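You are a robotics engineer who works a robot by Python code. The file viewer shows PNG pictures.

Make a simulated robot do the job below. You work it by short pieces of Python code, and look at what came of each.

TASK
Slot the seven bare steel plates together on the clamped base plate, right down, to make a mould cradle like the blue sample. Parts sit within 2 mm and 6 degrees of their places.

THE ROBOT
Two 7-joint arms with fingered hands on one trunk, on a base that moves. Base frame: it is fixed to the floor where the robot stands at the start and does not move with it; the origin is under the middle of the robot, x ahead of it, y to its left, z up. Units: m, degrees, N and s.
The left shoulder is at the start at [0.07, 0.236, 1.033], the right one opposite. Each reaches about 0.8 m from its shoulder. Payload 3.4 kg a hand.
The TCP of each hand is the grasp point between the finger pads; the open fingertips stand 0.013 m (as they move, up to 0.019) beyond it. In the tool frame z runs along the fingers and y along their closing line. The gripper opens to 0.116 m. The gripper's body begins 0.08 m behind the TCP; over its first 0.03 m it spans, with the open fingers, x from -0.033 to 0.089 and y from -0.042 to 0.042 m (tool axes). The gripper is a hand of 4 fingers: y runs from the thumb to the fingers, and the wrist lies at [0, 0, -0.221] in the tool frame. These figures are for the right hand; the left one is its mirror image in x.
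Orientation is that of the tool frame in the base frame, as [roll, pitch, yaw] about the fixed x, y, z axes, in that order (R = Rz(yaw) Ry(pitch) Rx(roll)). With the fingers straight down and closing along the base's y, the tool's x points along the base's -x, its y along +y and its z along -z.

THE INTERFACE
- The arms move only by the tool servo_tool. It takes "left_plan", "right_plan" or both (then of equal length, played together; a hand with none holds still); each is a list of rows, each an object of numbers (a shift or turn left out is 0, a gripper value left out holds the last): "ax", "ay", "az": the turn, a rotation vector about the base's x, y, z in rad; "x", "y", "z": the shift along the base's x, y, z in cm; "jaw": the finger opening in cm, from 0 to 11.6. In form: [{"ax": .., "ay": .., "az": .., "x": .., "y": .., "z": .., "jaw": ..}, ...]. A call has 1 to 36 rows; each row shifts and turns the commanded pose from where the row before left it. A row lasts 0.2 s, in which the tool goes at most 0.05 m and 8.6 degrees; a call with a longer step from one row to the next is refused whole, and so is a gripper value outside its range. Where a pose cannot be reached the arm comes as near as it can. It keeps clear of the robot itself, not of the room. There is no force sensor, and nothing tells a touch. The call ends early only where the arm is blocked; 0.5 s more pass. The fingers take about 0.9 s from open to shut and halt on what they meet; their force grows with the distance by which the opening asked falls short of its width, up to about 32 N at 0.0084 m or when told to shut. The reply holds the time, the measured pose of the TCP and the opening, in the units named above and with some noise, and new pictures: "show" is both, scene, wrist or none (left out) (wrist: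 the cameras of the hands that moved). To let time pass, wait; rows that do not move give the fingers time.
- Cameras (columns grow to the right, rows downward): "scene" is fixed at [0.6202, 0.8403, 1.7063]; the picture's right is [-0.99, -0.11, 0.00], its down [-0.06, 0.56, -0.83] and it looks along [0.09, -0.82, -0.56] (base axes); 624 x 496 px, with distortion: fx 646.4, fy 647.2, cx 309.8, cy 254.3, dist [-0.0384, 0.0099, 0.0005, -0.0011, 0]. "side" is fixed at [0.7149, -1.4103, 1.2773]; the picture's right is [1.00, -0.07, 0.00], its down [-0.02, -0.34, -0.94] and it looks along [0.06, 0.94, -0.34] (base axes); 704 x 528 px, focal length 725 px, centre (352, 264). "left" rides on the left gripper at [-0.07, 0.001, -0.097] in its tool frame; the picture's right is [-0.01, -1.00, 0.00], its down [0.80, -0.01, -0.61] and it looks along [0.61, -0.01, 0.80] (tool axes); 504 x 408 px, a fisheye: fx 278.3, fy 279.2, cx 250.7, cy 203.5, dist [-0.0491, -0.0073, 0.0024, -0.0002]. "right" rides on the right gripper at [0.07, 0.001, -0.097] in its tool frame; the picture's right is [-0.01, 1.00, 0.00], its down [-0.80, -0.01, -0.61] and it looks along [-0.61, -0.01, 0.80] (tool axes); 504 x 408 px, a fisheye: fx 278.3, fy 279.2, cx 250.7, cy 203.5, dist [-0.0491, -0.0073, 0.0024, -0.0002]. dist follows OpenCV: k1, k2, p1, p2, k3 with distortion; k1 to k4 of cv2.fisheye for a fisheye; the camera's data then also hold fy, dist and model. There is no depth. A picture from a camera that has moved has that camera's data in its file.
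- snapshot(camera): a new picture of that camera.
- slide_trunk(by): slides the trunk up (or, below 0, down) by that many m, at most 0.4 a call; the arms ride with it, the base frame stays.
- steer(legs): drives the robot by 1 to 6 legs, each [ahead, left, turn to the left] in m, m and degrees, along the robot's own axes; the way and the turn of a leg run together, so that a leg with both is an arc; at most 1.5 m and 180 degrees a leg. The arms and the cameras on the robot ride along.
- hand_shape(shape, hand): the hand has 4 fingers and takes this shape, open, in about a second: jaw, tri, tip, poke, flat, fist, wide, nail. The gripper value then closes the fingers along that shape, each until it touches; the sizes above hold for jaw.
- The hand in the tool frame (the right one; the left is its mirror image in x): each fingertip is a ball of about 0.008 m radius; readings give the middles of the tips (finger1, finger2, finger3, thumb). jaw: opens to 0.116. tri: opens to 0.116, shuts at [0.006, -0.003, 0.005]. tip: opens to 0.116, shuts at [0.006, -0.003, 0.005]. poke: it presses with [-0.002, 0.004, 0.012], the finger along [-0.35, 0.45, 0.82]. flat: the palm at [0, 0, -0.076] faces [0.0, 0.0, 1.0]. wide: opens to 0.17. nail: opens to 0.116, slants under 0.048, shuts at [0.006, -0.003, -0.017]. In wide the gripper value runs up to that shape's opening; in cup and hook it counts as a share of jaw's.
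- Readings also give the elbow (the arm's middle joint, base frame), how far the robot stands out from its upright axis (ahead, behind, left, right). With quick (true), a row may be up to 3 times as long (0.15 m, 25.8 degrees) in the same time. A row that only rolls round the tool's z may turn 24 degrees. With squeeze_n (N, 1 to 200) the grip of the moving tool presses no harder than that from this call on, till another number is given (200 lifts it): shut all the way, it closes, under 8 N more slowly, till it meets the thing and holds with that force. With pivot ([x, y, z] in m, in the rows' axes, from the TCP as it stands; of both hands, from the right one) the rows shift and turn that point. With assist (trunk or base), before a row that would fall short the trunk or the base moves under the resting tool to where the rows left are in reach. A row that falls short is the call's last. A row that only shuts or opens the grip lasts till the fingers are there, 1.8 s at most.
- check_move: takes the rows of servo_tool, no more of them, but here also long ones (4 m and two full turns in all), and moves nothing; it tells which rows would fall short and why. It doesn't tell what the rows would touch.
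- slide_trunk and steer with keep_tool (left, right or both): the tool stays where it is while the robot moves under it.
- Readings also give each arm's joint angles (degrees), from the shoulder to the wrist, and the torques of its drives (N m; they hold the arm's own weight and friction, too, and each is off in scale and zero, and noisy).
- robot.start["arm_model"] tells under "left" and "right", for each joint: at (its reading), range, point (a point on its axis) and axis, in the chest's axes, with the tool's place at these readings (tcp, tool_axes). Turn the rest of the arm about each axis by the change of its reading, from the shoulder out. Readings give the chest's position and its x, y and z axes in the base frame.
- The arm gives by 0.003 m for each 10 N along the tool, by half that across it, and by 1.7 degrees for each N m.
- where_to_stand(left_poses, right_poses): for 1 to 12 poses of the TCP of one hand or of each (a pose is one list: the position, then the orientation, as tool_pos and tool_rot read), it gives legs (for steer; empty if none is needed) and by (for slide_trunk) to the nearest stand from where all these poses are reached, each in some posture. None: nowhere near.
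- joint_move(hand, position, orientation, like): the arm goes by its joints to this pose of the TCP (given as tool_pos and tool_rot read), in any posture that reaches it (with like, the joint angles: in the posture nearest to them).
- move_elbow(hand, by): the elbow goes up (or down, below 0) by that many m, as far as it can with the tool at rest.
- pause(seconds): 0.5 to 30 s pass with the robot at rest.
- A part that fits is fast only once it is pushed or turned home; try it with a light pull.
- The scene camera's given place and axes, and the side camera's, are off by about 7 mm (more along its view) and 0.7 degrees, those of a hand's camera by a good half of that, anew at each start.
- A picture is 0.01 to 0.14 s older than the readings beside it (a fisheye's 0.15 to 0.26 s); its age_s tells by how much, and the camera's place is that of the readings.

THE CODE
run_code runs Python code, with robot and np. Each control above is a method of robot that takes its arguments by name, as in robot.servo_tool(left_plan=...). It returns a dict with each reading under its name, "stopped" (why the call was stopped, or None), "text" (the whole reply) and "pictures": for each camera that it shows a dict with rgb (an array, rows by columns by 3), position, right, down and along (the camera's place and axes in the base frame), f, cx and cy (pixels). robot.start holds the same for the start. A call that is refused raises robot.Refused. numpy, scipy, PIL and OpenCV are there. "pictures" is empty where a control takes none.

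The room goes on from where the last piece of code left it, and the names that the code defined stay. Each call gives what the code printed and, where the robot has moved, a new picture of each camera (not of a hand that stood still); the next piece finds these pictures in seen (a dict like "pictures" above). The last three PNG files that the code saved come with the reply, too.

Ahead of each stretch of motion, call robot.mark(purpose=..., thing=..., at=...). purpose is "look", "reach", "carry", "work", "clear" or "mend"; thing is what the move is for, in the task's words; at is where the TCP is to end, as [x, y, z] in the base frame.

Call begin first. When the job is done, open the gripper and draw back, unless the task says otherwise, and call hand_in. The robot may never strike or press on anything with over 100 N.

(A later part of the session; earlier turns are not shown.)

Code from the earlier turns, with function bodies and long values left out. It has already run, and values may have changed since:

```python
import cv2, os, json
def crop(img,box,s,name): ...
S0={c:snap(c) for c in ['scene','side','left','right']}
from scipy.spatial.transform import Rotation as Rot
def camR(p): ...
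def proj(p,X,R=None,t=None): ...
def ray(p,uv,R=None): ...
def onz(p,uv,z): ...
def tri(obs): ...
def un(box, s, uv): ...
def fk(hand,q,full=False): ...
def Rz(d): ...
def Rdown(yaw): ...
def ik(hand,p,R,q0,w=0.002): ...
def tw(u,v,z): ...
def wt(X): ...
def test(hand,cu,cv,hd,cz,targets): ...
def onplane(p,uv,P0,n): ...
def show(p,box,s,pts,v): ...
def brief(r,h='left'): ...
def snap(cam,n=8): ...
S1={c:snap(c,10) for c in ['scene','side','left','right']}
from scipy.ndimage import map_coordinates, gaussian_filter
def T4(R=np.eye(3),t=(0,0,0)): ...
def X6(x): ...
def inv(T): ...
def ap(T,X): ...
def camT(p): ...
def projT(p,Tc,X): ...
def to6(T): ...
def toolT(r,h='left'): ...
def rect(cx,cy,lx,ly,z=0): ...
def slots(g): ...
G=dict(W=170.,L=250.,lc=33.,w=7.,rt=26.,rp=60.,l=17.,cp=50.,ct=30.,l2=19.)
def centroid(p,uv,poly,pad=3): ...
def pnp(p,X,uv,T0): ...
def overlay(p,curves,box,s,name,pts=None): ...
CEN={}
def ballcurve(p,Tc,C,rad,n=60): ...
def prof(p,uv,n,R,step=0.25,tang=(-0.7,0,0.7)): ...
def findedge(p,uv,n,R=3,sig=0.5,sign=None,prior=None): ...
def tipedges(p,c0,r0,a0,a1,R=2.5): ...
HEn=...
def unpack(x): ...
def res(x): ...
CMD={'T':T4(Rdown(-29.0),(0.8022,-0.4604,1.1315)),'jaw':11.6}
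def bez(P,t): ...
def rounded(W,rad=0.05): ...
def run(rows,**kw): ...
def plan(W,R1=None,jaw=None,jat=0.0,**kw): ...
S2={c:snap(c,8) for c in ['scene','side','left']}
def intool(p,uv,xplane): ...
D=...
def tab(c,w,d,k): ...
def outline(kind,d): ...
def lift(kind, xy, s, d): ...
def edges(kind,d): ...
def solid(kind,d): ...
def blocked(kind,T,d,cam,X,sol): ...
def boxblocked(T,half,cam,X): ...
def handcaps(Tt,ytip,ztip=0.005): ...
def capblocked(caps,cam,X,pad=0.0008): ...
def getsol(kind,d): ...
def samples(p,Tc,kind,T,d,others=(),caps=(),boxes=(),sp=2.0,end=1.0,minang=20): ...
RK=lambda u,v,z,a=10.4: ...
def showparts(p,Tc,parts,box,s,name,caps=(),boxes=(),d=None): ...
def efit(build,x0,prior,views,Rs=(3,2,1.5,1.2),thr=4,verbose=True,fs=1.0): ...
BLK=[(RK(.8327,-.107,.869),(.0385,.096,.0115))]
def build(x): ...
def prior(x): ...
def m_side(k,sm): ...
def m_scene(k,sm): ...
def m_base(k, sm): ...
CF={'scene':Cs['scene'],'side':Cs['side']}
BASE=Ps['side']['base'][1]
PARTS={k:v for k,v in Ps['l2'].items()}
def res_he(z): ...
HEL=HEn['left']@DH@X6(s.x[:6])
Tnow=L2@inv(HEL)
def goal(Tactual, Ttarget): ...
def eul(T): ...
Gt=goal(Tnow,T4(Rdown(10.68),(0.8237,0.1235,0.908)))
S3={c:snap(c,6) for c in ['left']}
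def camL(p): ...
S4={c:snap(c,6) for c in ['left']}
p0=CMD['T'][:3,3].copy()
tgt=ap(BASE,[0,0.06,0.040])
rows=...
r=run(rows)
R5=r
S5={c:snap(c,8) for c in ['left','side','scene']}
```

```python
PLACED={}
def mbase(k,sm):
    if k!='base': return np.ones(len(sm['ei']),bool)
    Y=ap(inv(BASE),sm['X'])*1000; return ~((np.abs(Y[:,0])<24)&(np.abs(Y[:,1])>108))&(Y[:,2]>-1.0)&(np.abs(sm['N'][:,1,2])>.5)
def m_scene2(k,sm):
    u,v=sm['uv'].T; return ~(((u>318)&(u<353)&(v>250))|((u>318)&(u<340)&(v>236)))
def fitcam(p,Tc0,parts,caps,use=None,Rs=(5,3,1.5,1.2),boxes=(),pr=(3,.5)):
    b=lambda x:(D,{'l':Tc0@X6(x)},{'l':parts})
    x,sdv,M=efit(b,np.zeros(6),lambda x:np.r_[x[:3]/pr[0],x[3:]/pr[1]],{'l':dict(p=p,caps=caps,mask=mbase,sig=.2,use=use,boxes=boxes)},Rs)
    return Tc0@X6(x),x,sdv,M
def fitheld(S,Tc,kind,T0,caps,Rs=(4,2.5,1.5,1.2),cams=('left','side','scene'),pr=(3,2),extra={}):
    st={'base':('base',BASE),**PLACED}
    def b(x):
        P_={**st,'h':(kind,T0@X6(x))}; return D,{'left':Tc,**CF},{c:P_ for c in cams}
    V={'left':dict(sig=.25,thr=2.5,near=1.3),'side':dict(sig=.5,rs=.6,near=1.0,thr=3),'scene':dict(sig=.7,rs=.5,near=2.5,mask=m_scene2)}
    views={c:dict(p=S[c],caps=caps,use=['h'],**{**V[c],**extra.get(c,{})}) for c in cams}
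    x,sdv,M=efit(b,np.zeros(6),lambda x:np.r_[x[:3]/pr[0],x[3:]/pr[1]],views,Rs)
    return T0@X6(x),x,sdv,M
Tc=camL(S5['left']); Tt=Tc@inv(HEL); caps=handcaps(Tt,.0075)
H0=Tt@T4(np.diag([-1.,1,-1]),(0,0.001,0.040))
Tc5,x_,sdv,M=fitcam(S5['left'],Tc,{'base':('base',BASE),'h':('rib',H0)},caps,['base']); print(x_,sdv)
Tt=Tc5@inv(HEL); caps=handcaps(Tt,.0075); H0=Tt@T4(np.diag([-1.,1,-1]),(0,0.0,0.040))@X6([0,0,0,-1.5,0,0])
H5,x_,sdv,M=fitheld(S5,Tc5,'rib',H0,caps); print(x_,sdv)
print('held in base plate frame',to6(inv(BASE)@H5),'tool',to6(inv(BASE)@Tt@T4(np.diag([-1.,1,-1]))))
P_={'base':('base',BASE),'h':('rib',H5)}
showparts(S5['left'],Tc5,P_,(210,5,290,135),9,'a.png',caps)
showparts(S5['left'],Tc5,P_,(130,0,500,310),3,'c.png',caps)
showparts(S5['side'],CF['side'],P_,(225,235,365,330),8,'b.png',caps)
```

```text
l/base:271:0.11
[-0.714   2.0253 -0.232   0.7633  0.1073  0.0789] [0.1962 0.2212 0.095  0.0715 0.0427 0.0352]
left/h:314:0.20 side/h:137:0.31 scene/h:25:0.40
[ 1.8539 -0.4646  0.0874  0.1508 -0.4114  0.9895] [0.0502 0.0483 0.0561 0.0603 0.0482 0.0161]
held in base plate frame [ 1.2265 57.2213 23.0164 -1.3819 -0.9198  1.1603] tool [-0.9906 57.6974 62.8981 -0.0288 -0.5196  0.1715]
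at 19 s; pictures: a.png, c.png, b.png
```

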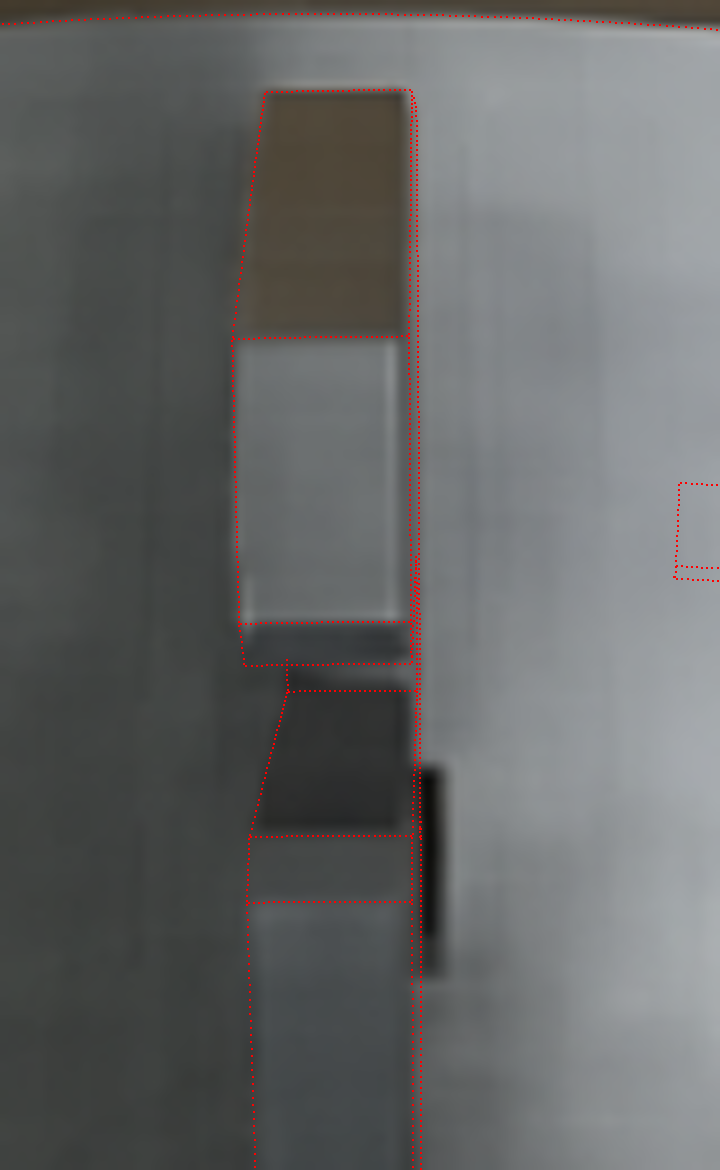

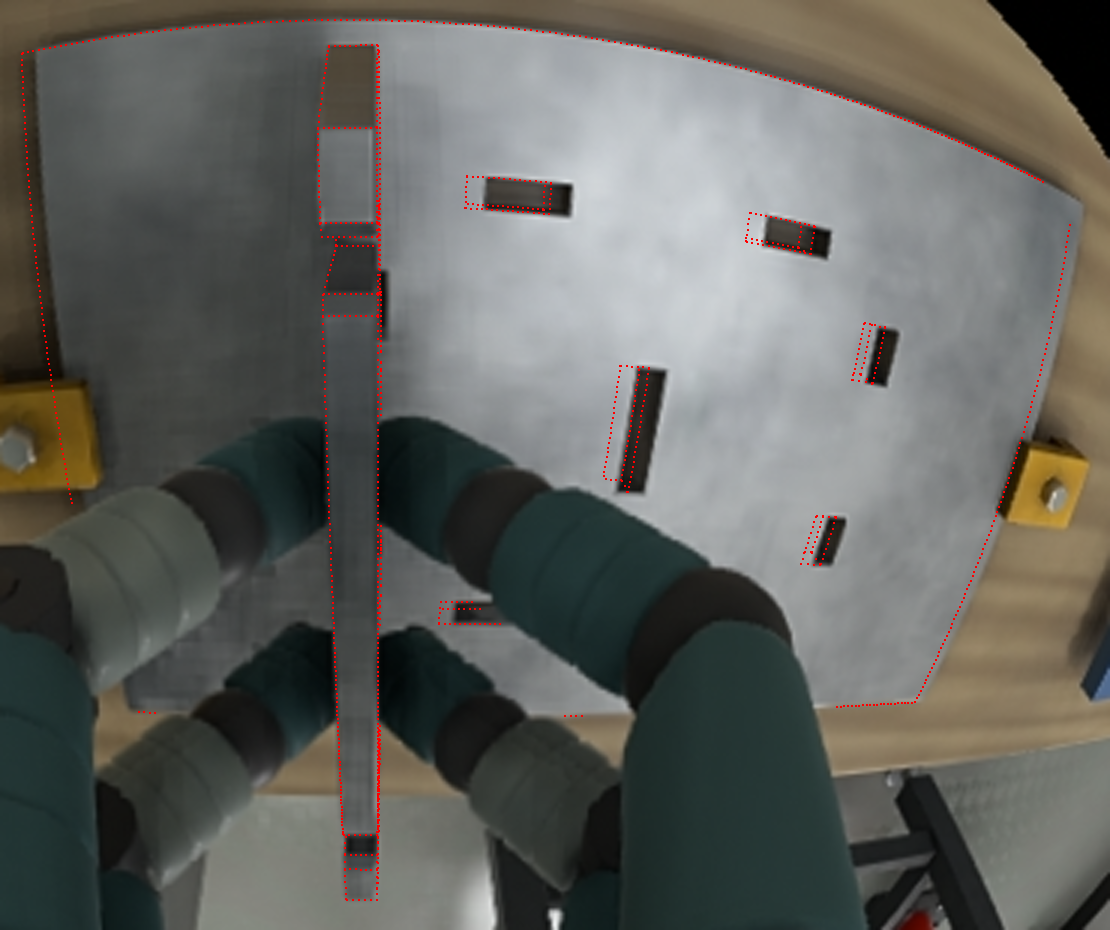

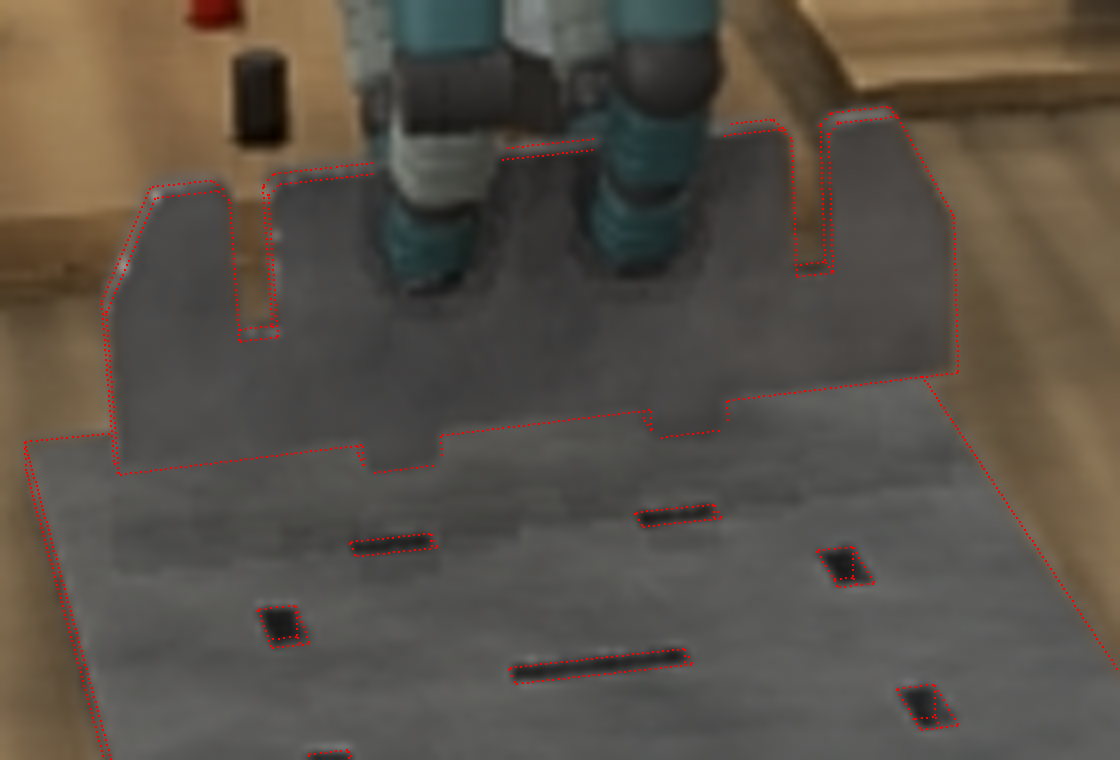

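```python
def slotpts(p,Tc,others,caps):
    sm=samples(p,Tc,'base',BASE,D,others,caps,sp=1.5,end=1.)
    Y=ap(inv(BASE),sm['X'])*1000
    ok=mbase('base',sm); hole=(np.abs(Y[:,0])<80)&(np.abs(Y[:,1])<110)
    Nw=sm['N'][:,0]@BASE[:3,:3].T; sg=-np.sign(((projT(p,Tc,sm['X']+Nw*1e-4)-sm['uv'])*sm['n']).sum(1))
    return {k:v[ok] for k,v in sm.items()},hole[ok],sg[ok]
def coarse(p,Tc,others,caps,rng=7):
    sm,hole,sg=slotpts(p,Tc,others,caps); g=gaussian_filter(p['f32'].mean(2),1.0); gy,gx=np.gradient(g); best=(-1e9,)
    X=sm['X'][hole]; n=sm['n'][hole]*sg[hole,None]
    for a in np.arange(-rng,rng+.1,.5):
        for b in np.arange(-rng,rng+.1,.5):
            dv=BASE[:3,:3]@[a/1000,b/1000,0]; uv=projT(p,Tc,X-dv)
            s_=(map_coordinates(gx,[uv[:,1],uv[:,0]],order=1)*n[:,0]+map_coordinates(gy,[uv[:,1],uv[:,0]],order=1)*n[:,1]).mean()
            if s_>best[0]: best=(s_,a,b,dv)
    T=Tc.copy(); T[:3,3]+=best[3]; print('coarse',best[:3]); return T
Tc=camL(S5['left']); Tt=Tc@inv(HEL); caps=handcaps(Tt,.0075)
Hrel=inv(Tc5)@H5
Tc=coarse(S5['left'],Tc,[('rib',Tc@Hrel)],caps); caps=handcaps(Tc@inv(HEL),.0075)
Tc5,x_,sdv,M=fitcam(S5['left'],Tc,{'base':('base',BASE),'h':('rib',Tc@Hrel)},caps,['base'],Rs=(2.5,1.5,1.2,1)); print(x_,sdv)
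Tt=Tc5@inv(HEL); caps=handcaps(Tt,.0075)
H5,x_,sdv,M=fitheld(S5,Tc5,'rib',Tc5@Hrel,caps,Rs=(2,1.5,1.2)); print(x_,sdv)
FL=T4(np.diag([-1.,1,-1]))
print('held in base plate frame',to6(inv(BASE)@H5),'tool',to6(inv(BASE)@Tt@FL),'reading',to6(inv(BASE)@toolT(R5)@FL),'camread',to6(inv(BASE)@camL(S5['left'])@inv(HEL)@FL))
P_={'base':('base',BASE),'h':('rib',H5)}
showparts(S5['left'],Tc5,P_,(130,0,500,310),3,'c.png',caps)
showparts(S5['side'],CF['side'],P_,(225,235,365,330),8,'b.png',caps)
showparts(S5['scene'],CF['scene'],P_,(295,195,385,270),11,'a.png',caps)
```

```text
coarse (np.float64(36.93370575056763), np.float64(0.5), np.float64(4.0))
l/base:439:0.12
[-0.6572 -0.0157  0.2613  0.1574  0.1534  0.1142] [0.083  0.0948 0.0504 0.0316 0.0202 0.0153]
left/h:257:0.21 side/h:145:0.21 scene/h:30:0.24
[ 0.0104 -0.0013 -0.0142 -0.0118 -0.0156 -0.0245] [0.0497 0.0726 0.0549 0.0862 0.0478 0.0184]
held in base plate frame [ 1.5896 61.0235 22.114  -1.4519 -0.33    1.1436] tool [-0.2165 61.5461 62.0304 -0.0925  0.0857  0.1718] reading [ 0.5562 56.5338 62.4439  0.0999  0.1001  0.1334] camread [-0.8368 57.219  62.4486  0.0972  0.2449  0.1695]
at 19 s; pictures: c.png, b.png, a.png
```

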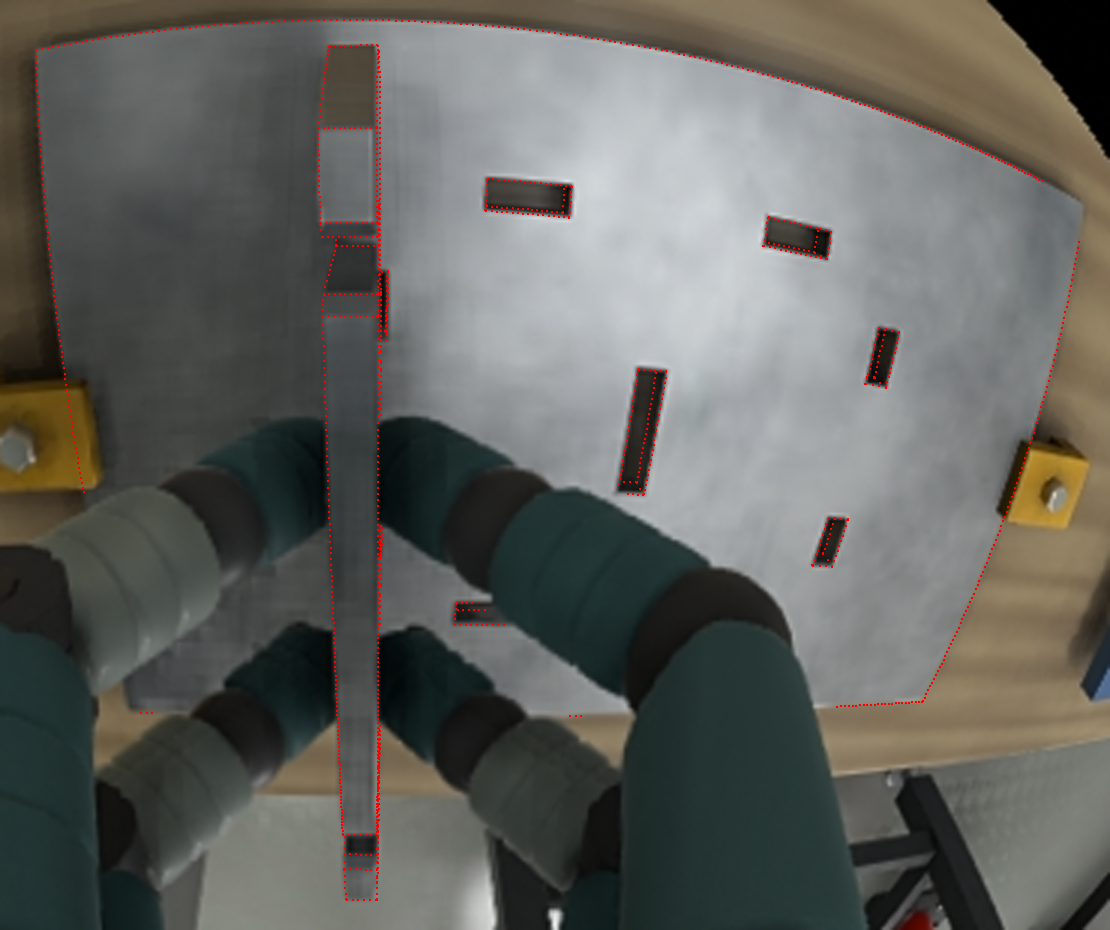

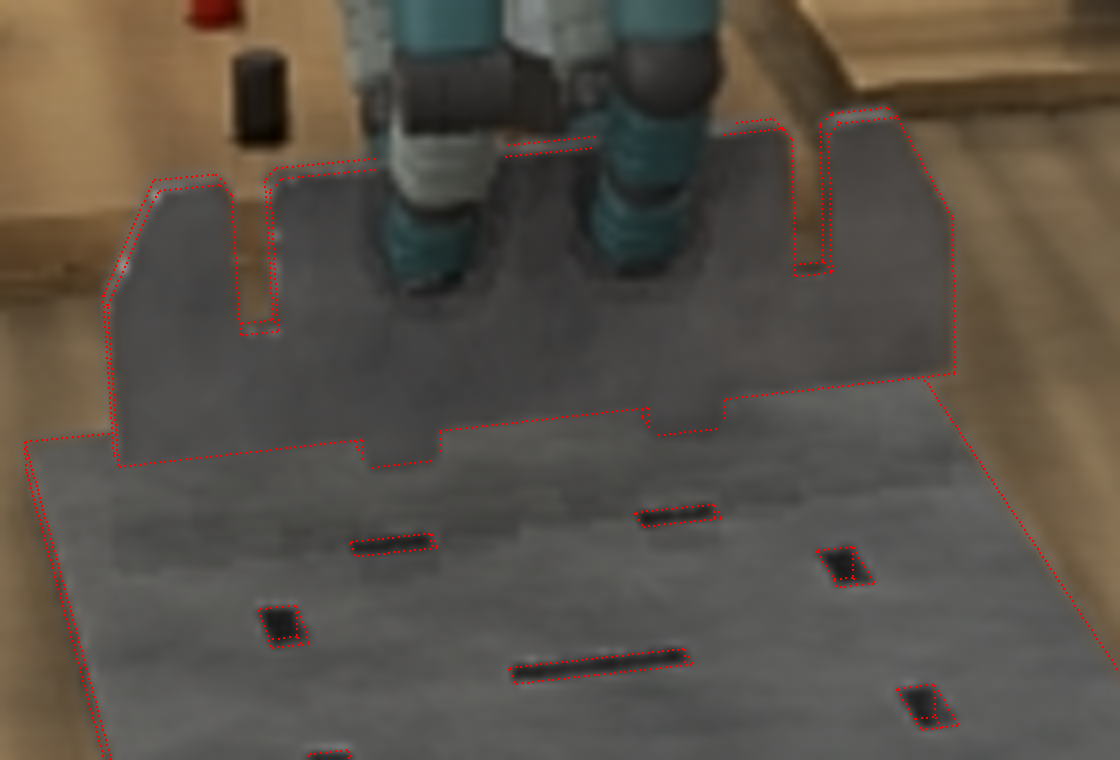

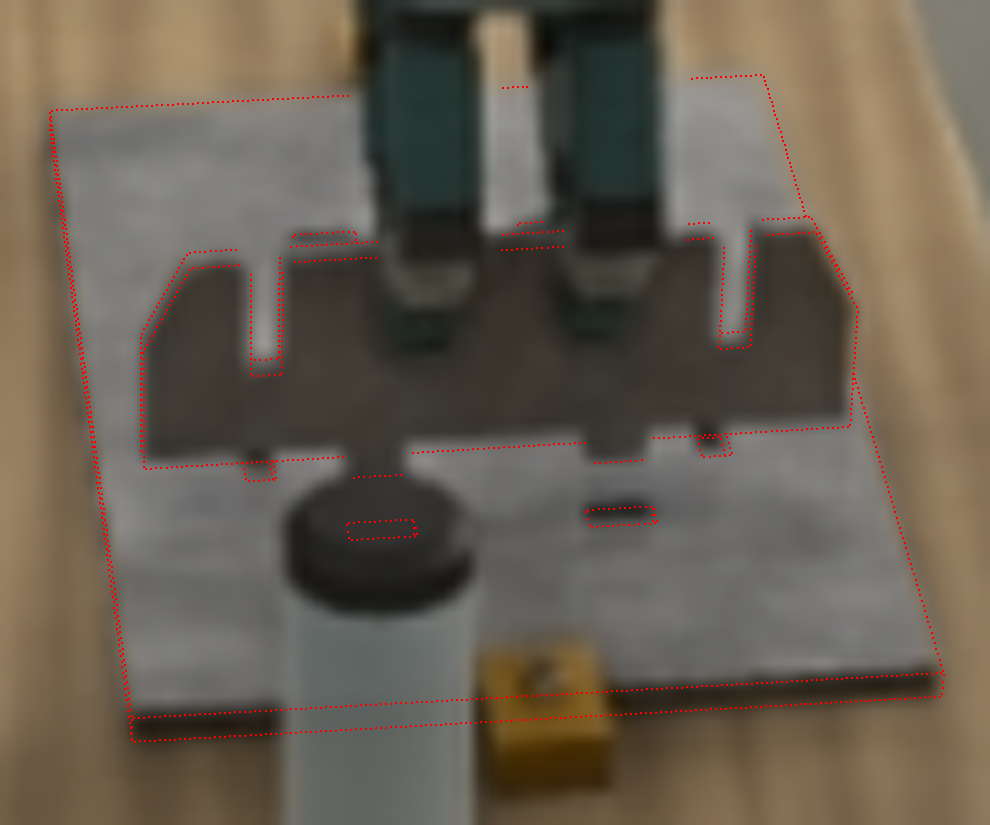

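```python
for c,(x0,y0,x1,y1) in {'scene':(150,110,260,300),'side':(420,100,640,500)}.items():
    print(c,[cv2.phaseCorrelate(S0[c]['f32'].mean(2)[y0:y1,x0:x1].astype(float),S[c]['f32'].mean(2)[y0:y1,x0:x1].astype(float))[0] for S in (S1,S2,S5)])
c9=ap(BASE,np.array([[a,b,0] for a,b,_,_ in slots(dict(G,rt=26,rp=60,cp=50,ct=30))])/1000)
for c in ['scene','side']:
    print(c,(projT(S1[c],CF[c],c9)-CEN[c]).round(2).tolist())
showparts(S1['scene'],CF['scene'],{'base':('base',BASE)},(295,195,385,270),11,'a.png')
for cams in [('left',),('left','side')]:
    H_,x_,sdv,M=fitheld(S5,Tc5,'rib',H5,caps,Rs=(1.5,1.2,1),cams=cams); print(cams,to6(inv(BASE)@H_),sdv)
crop(S5['left']['rgb'],(225,5,275,115),10,'b.png')
```

```text
scene [(-0.003800272071870836, -0.03577628094053864), (0.032148015617053716, -0.07205200322600547), (-0.008213799202927419, -0.017717964615400206)]
side [(0.5026342934271923, 0.004514174188898323), (0.5051941530795432, 0.006296027926282477), (0.5051474188946088, 0.004774301520768631)]
scene [[0.72, 0.14], [0.32, 0.59], [0.36, 0.23], [0.15, 0.73], [1.02, -1.12], [0.29, 0.31], [0.33, 0.48], [0.14, 0.52], [0.1, 0.42]]
side [[0.14, 0.13], [0.3, 0.1], [0.21, 0.16], [0.26, -0.02], [0.15, -0.06], [0.13, 0.21], [0.11, 0.03], [0.17, -0.06], [0.02, 0.02]]
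left/h:257:0.20
('left',) [ 1.5596 60.9903 22.0813 -1.4892 -0.2992  1.1443] [0.0618 0.0711 0.0693 0.0844 0.0573 0.0185]
left/h:260:0.21 side/h:131:0.18
('left', 'side') [ 1.5858 61.0273 22.1172 -1.4458 -0.3227  1.1431] [0.0501 0.0734 0.0553 0.0871 0.0481 0.0183]
at 19 s; pictures: a.png, b.png
```

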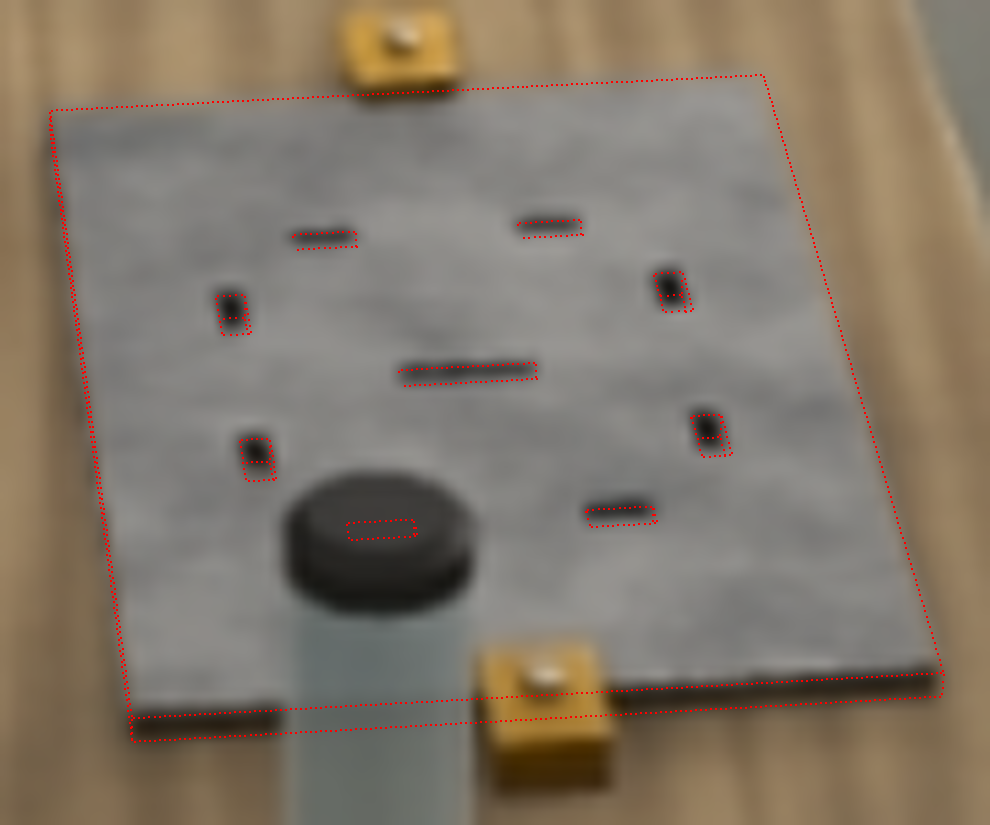

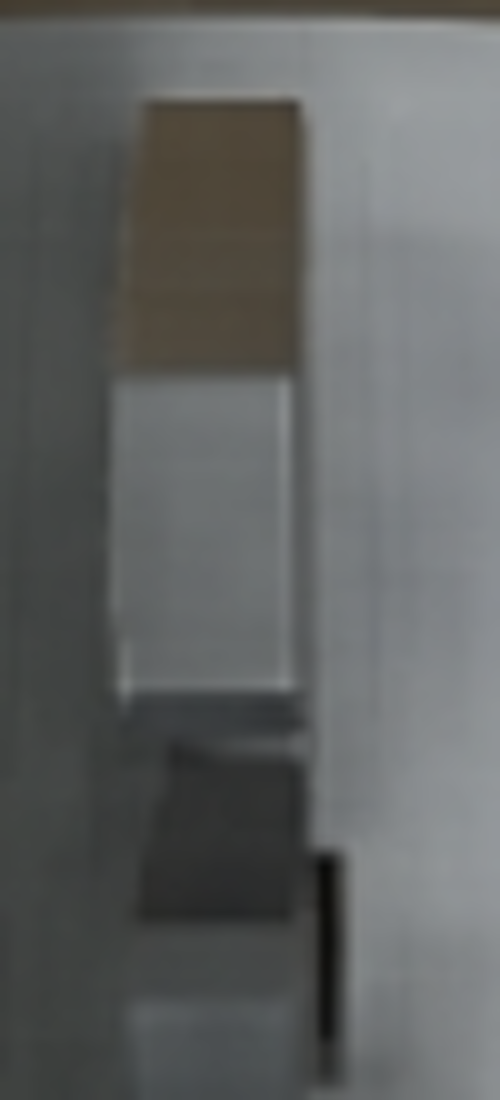

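```python
g5=S5['left']['f32']
np.set_printoptions(linewidth=220)
print('   ',np.arange(232,263))
for r0,r1 in [(17,21),(26,30),(36,40),(46,52),(60,66),(69,73),(82,86),(110,116),(125,131),(190,196),(262,272),(290,296)]:
    print(r0,g5[r0:r1,232:263].mean((0,2)).round(0).astype(int))
print('slot edge',g5[62:68,286:298].mean((0,2)).round(0), g5[55:76,303:306].mean((1,2)).round(0))
for nm,pt in [('chamfer low',(76,30)),('ear',(66,50)),('ear2',(55.3,50)),('notch bottom',(46.65,22)),('notch top',(46.65,48)),('bottom',(56,0)),('bottom',(76,0)),('bottom',(36,0)),('tab',(26,-5.5)),('top',(0,50)),('top',(-40,50)),('top',(-64,50))]:
    print(nm,pt,projT(S5['left'],Tc5,ap(H5,np.array([[pt[0],3,pt[1]],[pt[0],-3,pt[1]]])/1000)).round(2).tolist())
```

```text
[232 233 234 235 236 237 238 239 240 241 242 243 244 245 246 247 248 249 250 251 252 253 254 255 256 257 258 259 260 261 262]
17 [ 81  80  80  81  80  83  83  75  69  69  69  69  70  70  70  69  69  69  69  69  69  68  69  99 133 144 144 145 146 148 150]
26 [ 73  72  72  70  70  78  72  70  69  69  69  70  70  70  70  70  70  70  70  70  69  68  71  93 124 137 136 136 137 134 139]
36 [ 75  73  71  72  75  77  74  71  72  71  71  71  71  71  70  71  70  69  69  69  69  67  71  96 120 131 130 130 131 130 134]
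46 [ 72  71  69  69  98 110 109 109 110 111 112 113 113 113 114 114 115 115 115 114 116 131  96  93 111 125 126 127 129 128 130]
60 [ 67  67  65  74 101 100 100 100 101 103 105 106 106 107 107 108 109 111 112 111 113 118  98  92 105 120 121 122 122 120 118]
69 [ 66  65  63  66  82 109 101  99 101 102 103 104 105 105 105 106 107 107 107 107 109 118  98  90 100 118 119 121 123 123 120]
82 [ 68  65  60  60  61  61  61  62  60  54  49  49  48  48  49  48  48  48  49  50  49  48  46  65 101 118 117 117 120 123 125]
110 [ 61  62  64  65  65  67  71  79  79  78  78  77  77  76  76  76  77  77  78  78  79  77  73  71  74  65  72  87 101 103 102]
125 [61 60 61 62 62 62 66 72 73 72 71 71 71 71 71 72 72 71 71 71 72 73 69 70 85 90 92 93 94 96 96]
190 [73 74 74 73 72 70 69 65 58 52 51 53 57 62 63 63 63 66 68 68 67 67 61 58 81 88 91 90 91 92 94]
262 [123 124 125 124 123 122 121 121 121 121 115 106  93  91  92  94  94  90  93  96  92  88 108 129 117 115 115 114 114 114 114]
290 [124 124 124 124 124 124 123 123 122 122 123 121 107  96  91  92  93  93  98 104 104 105 108 115 127 126 126 126 127 127 127]
slot edge [156. 156. 157. 159. 157. 104.  64.  57.  60.  61.  61.  61.] [174. 174. 179. 187. 171.  85.  70.  73.  73.  70.  65.  66.  69.  58.  36.  74. 163. 197. 190. 190. 189.]
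chamfer low (76, 30) [[238.97, 14.69], [255.28, 14.45]]
ear (66, 50) [[235.32, 42.14], [254.98, 41.85]]
ear2 (55.3, 50) [[236.07, 73.92], [255.16, 73.72]]
notch bottom (46.65, 22) [[241.45, 81.28], [255.82, 81.19]]
notch top (46.65, 48) [[237.18, 97.45], [255.31, 97.33]]
bottom (56, 0) [[243.6, 54.5], [256.02, 54.41]]
bottom (76, 0) [[243.02, 16.66], [255.78, 16.53]]
bottom (36, 0) [[244.24, 92.1], [256.16, 92.06]]
tab (26, -5.5) [[245.03, 107.11], [256.25, 107.1]]
top (0, 50) [[240.67, 211.21], [255.34, 211.33]]
top (-40, 50) [[243.34, 272.14], [255.13, 272.3]]
top (-64, 50) [[244.56, 297.4], [255.0, 297.56]]
at 19 s; pictures: none, as the robot has not moved
```

```python
def goalpart(Hnow,Htgt,Tt):
    Tn=Htgt@inv(Hnow)@Tt; return goal(Tt,Tn)
def line(Gt,n,ease=True,extra=0):
    T0=CMD['T']; d=(Gt[:3,3]-T0[:3,3])*100; rv=Rot.from_matrix(Gt[:3,:3]@T0[:3,:3].T).as_rotvec(); rows=[]
    fz=np.linspace(0,1,n+1); fz=fz*.5+.5*fz*fz*(3-2*fz) if ease else fz
    fl=np.clip(np.linspace(0,1,n+1)*(n/max(1,n-1.)),0,1)
    for i in range(n):
        a=fl[i+1]-fl[i]; rows.append(dict(x=float(d[0]*a),y=float(d[1]*a),z=float(d[2]*(fz[i+1]-fz[i])),ax=float(rv[0]*a),ay=float(rv[1]*a),az=float(rv[2]*a)))
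    return rows+[{'z':0.0}]*extra
def measure(kind,Hrel,ytip=.0075,cams=('left','side'),n=8,use=None,Rs=(2,1.5,1.2),rng=7,Tc0=None):
    S={c:snap(c,n) for c in cams}; p=S['left']
    Tc=camL(p) if Tc0 is None else Tc0
    oth=[(kind,Tc@Hrel)] if kind else []
    Tc=coarse(p,Tc,oth+list(PLACED.values()),handcaps(Tc@inv(HEL),ytip),rng); caps=handcaps(Tc@inv(HEL),ytip)
    P_={'base':('base',BASE),**PLACED}
    if kind: P_['h']=(kind,Tc@Hrel)
    Tc,x_,sdv,M=fitcam(p,Tc,P_,caps,use or ['base'],Rs=(2.5,1.5,1.2,1)); Tt=Tc@inv(HEL); caps=handcaps(Tt,ytip); H=None
    print('tool',to6(inv(BASE)@Tt@FL).round(2),'cmd',to6(inv(BASE)@CMD['T']@FL).round(2))
    if kind:
        H,x_,sdv,M=fitheld(S,Tc,kind,Tc@Hrel,caps,Rs=Rs,cams=[c for c in cams if c!='scene'])
        print('held',to6(inv(BASE)@H).round(2),'slip',x_.round(2),'sd',sdv.round(2))
    return dict(S=S,Tc=Tc,Tt=Tt,H=H,caps=caps,Hrel=None if H is None else inv(Tc)@H,kind=kind)
def look(m,boxl=(130,0,500,310),boxs=(225,235,385,360),sl=3,ss=7):
    P_={'base':('base',BASE),**PLACED}
    if m['kind']: P_['h']=(m['kind'],m['H'])
    showparts(m['S']['left'],m['Tc'],P_,boxl,sl,'a.png',m['caps'])
    if 'side' in m['S']: showparts(m['S']['side'],CF['side'],P_,boxs,ss,'b.png',m['caps'])
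Gt=goalpart(H5,BASE@X6([0,60,8.5,0,0,0]),Tt)
r=run(line(Gt,4))
m6=measure('rib',inv(Tc5)@H5); look(m6)
```

```text
t 19.8 stopped None pos [0.6938, -0.4492, 0.908] rot [178.7, -0.4, -170.0] w 0.0016
 q [98.6, 37.9, -114.5, 107.1, -88.4, 70.8, 16.4] tau [11.77, -0.9, 7.13, 0.25, -0.21, -0.04, 0.02] chest [0.2483, -0.3584, 1.2114] base [0.2475, -0.3557, -29.2]
 meas-cmd mm [ 1.4 -2.3  1.9] deg [-0.16  0.03  0.17]
coarse (np.float64(34.82260859729681), np.float64(2.0), np.float64(4.5))
l/base:446:0.14
tool [-1.39 60.55 50.08  1.02  0.16 -0.79] cmd [-1.36 58.   48.4   1.45  0.33 -1.14]
left/h:260:0.22 side/h:116:0.28
held [-0.14 60.85  9.68 -0.28  0.14  0.22] slip [-0.5   0.08 -0.48  0.06  0.39  0.04] sd [0.08 0.1  0.08 0.12 0.07 0.02]
at 20 s; pictures: scene, left, side, a.png, b.png
```

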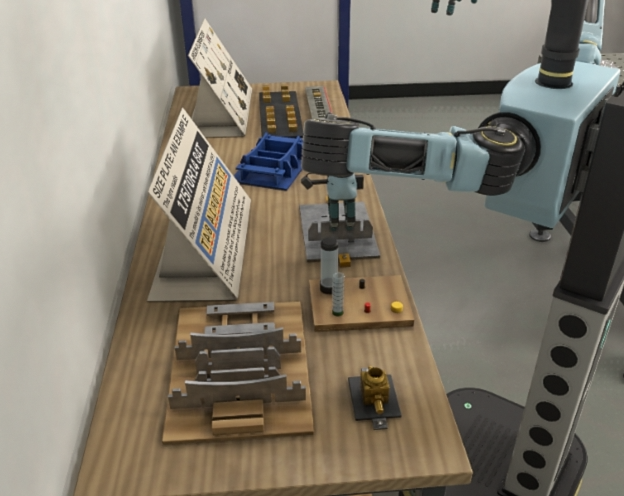

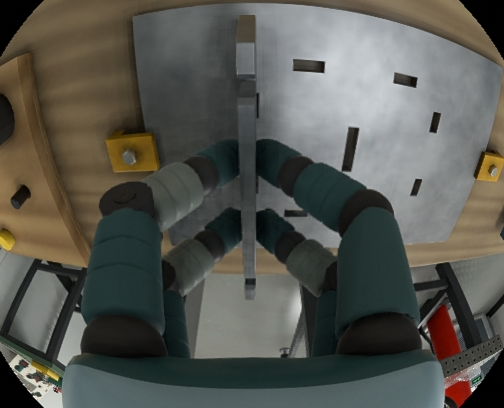

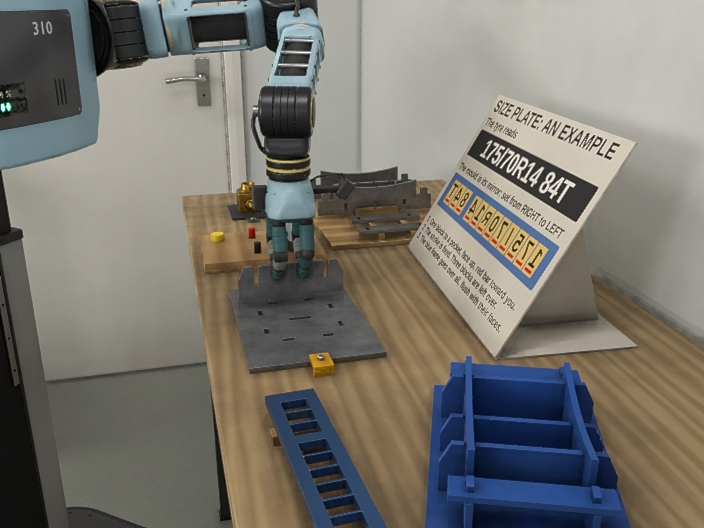

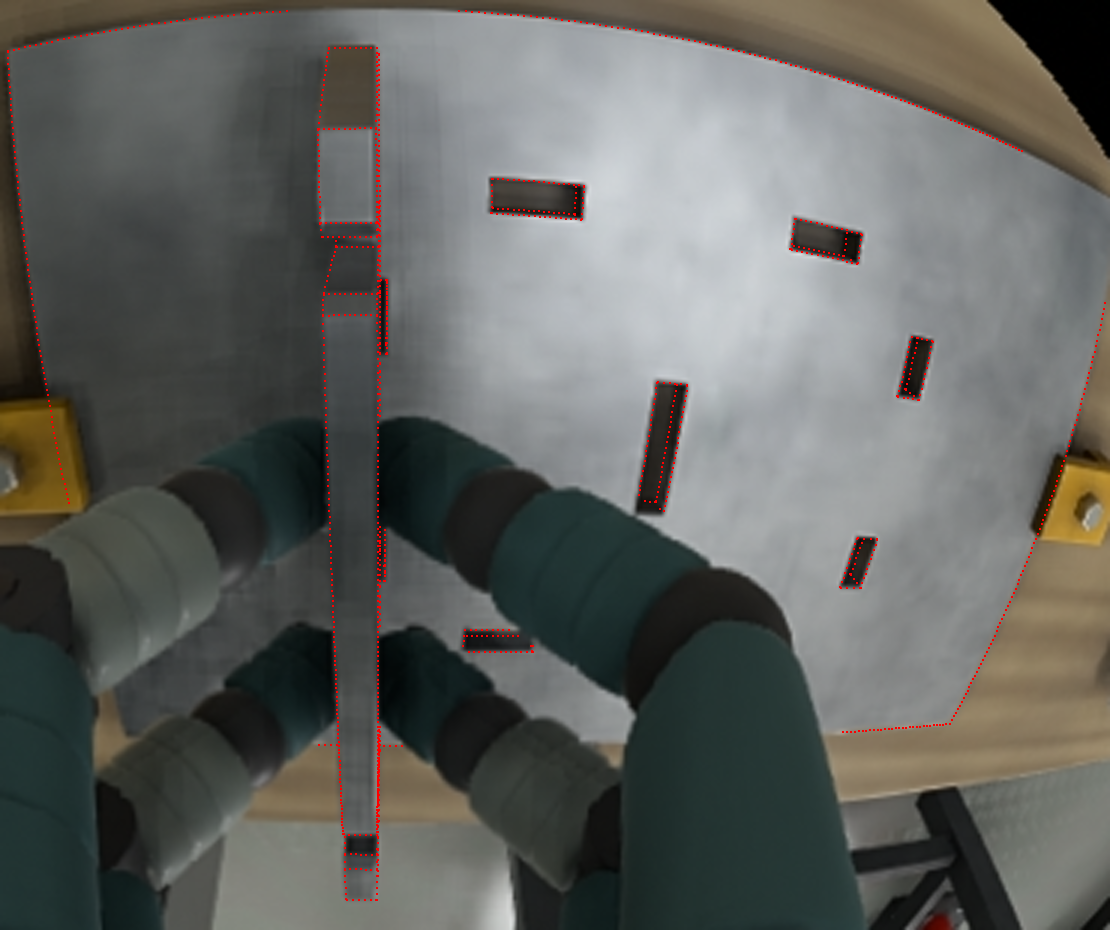

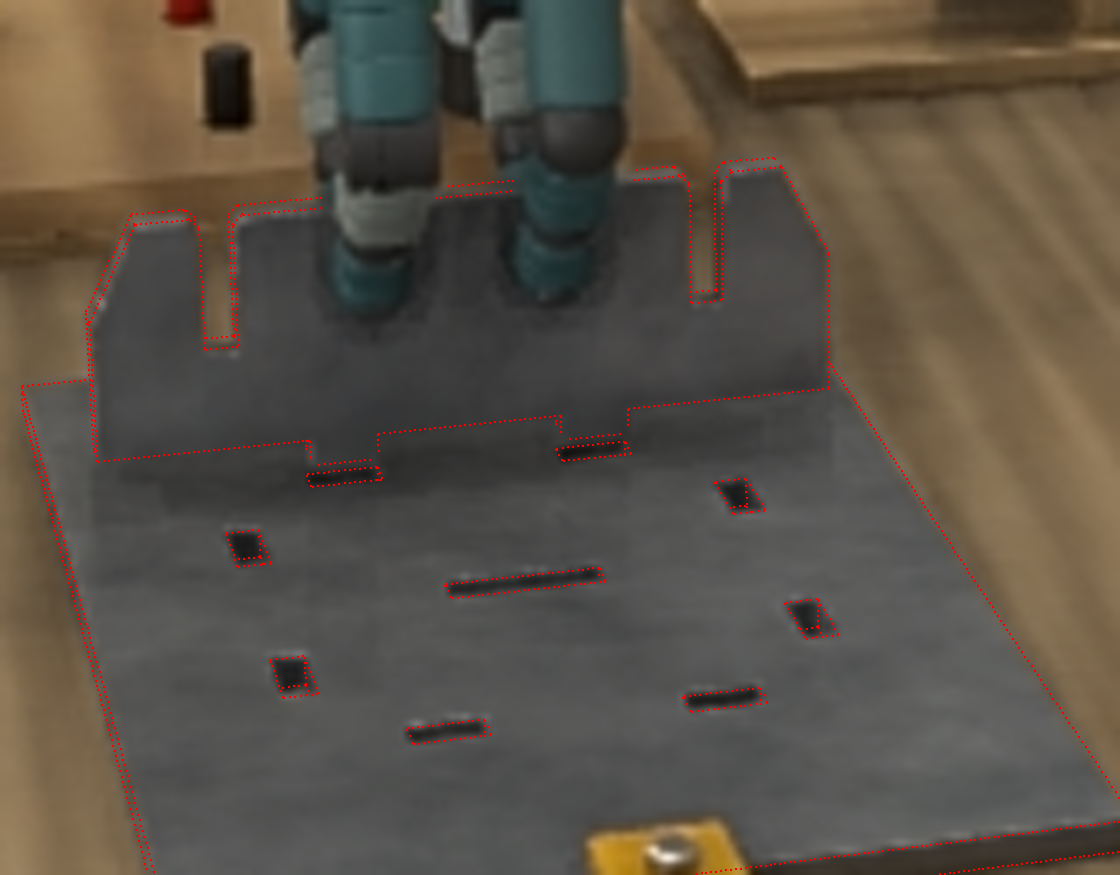

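```python
H6=BASE@X6([0.15,60.85,9.8,-0.28,-0.05,0.22])
Gt=goalpart(H6,BASE@X6([0,60,7.2,0,0,0]),m6['Tt'])
r=run(line(Gt,2,extra=2))
m7=measure('rib',inv(Tc5)@H5); look(m7,(200,0,400,230),sl=5)
```

```text
t 20.9 stopped None pos [0.6922, -0.4492, 0.9042] rot [178.3, -0.5, -170.5] w 0.001
 q [98.1, 37.4, -114.7, 106.5, -88.5, 70.8, 15.9] tau [12.69, 0.37, 6.83, 0.48, -0.06, 0.04, -0.04] chest [0.2483, -0.3584, 1.2114] base [0.2475, -0.3557, -29.2]
 meas-cmd mm [-0.3 -1.2  0.7] deg [-0.04  0.09 -0.11]
coarse (np.float64(32.392328598401384), np.float64(1.5), np.float64(5.0))
l/base:433:0.14
tool [-1.87 59.98 44.88  1.39  0.16 -1.22] cmd [-1.48 56.96 45.8   1.73  0.38 -1.36]
left/h:260:0.20 side/h:136:0.21
held [-0.12 60.58  4.99  0.15 -0.26 -0.17] slip [0.   0.13 0.03 0.12 0.   0.09] sd [0.05 0.09 0.06 0.1  0.05 0.02]
at 21 s; pictures: scene, left, side, a.png, b.png
```

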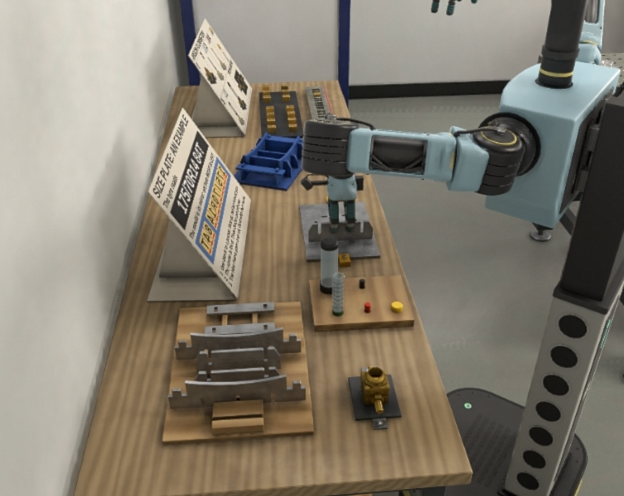

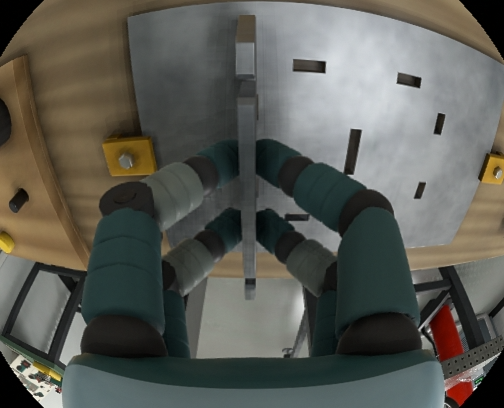

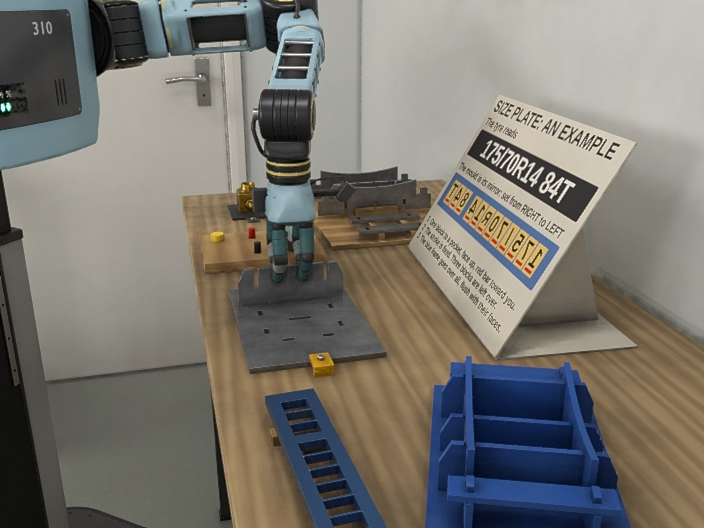

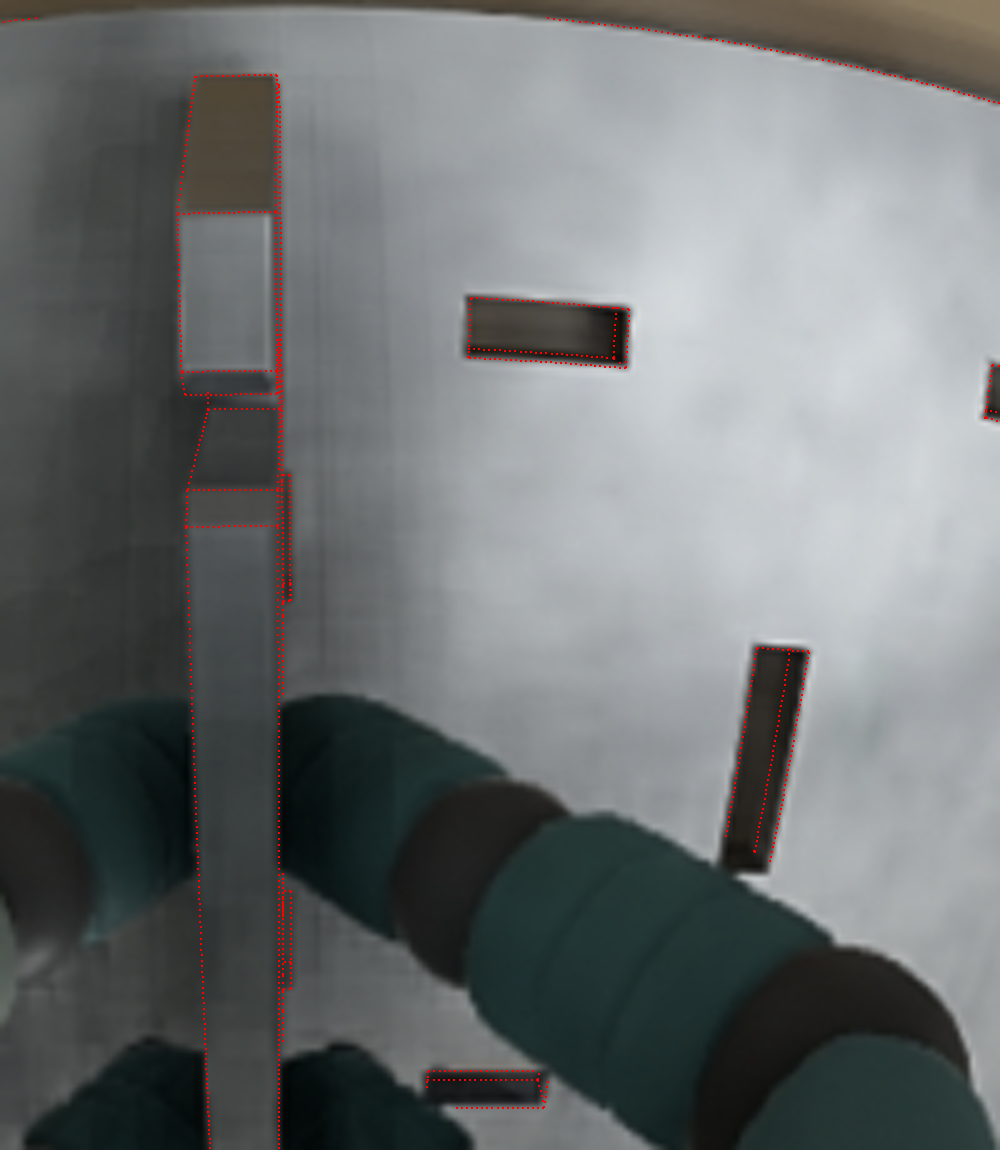

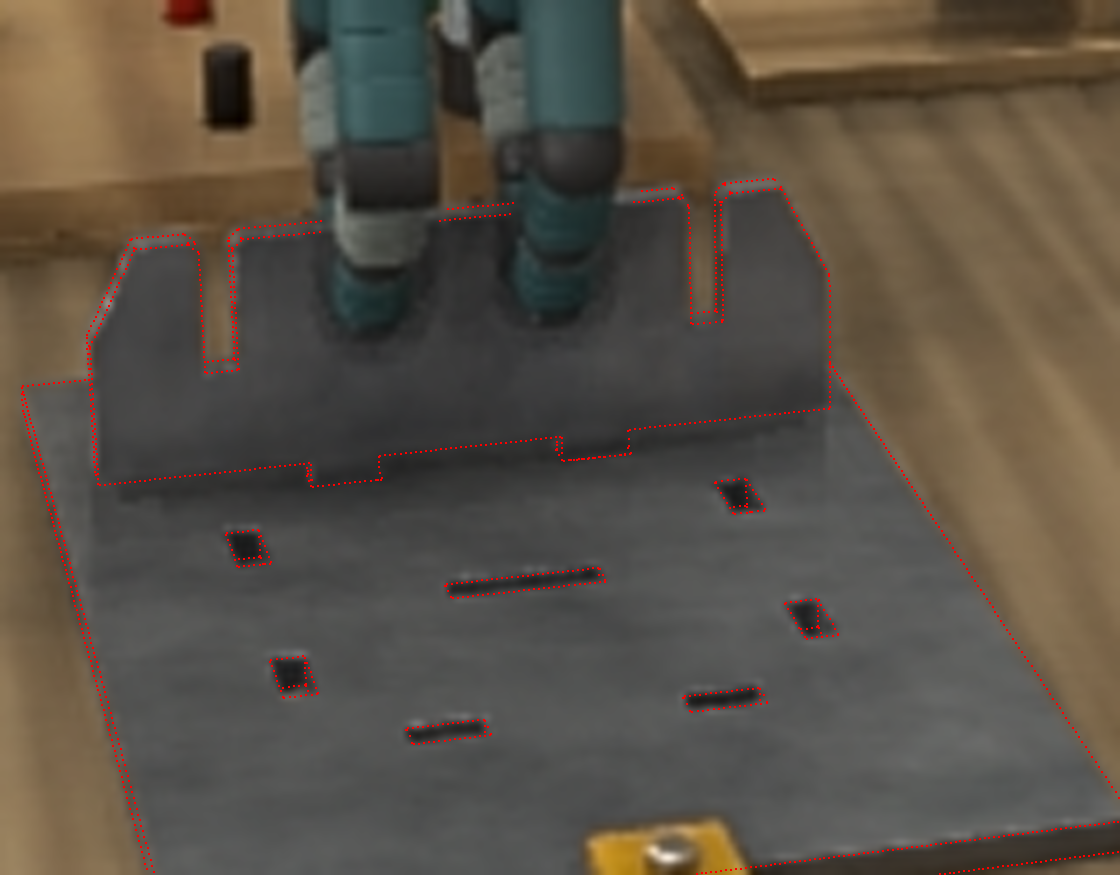

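```python
def brow(dx=0,dy=0,dz=0,**k):
    v=BASE[:3,:3]@np.array([dx,dy,dz])/10; return dict(x=float(v[0]),y=float(v[1]),z=float(v[2]),**k)
robot.mark(purpose='work',thing='first tall steel cross plate',at=[float(a) for a in tgt])
r=run([brow(dy=-.6),brow(),brow(dz=-1),brow(dz=-2),brow(),brow()])
m8=measure('rib',m7['Hrel']); look(m8,(200,0,400,230),sl=5)
```

```text
t 22.2 stopped None pos [0.6923, -0.4525, 0.9001] rot [178.2, -0.4, -170.3] w 0.0013
 q [97.7, 36.9, -114.7, 106.0, -88.7, 70.6, 16.0] tau [11.86, -1.43, 7.53, 0.21, -0.11, -0.22, -0.05] chest [0.2482, -0.358, 1.2114] base [0.2475, -0.3557, -29.2]
 meas-cmd mm [-0.3 -3.9 -0.4] deg [0.07 0.01 0.09]
coarse (np.float64(30.93960609364044), np.float64(0.0), np.float64(5.0))
l/base:415:0.12
tool [-1.94 58.7  42.7   1.52  0.16 -1.15] cmd [-1.48 56.36 42.8   1.73  0.38 -1.36]
left/h:327:0.15 side/h:144:0.23
held [-0.32 59.99  2.62  1.09 -0.1  -0.12] slip [-0.13  0.61 -0.18  0.82  0.15 -0.02] sd [0.06 0.09 0.06 0.11 0.05 0.02]
at 22 s; pictures: scene, side, a.png, b.png
```

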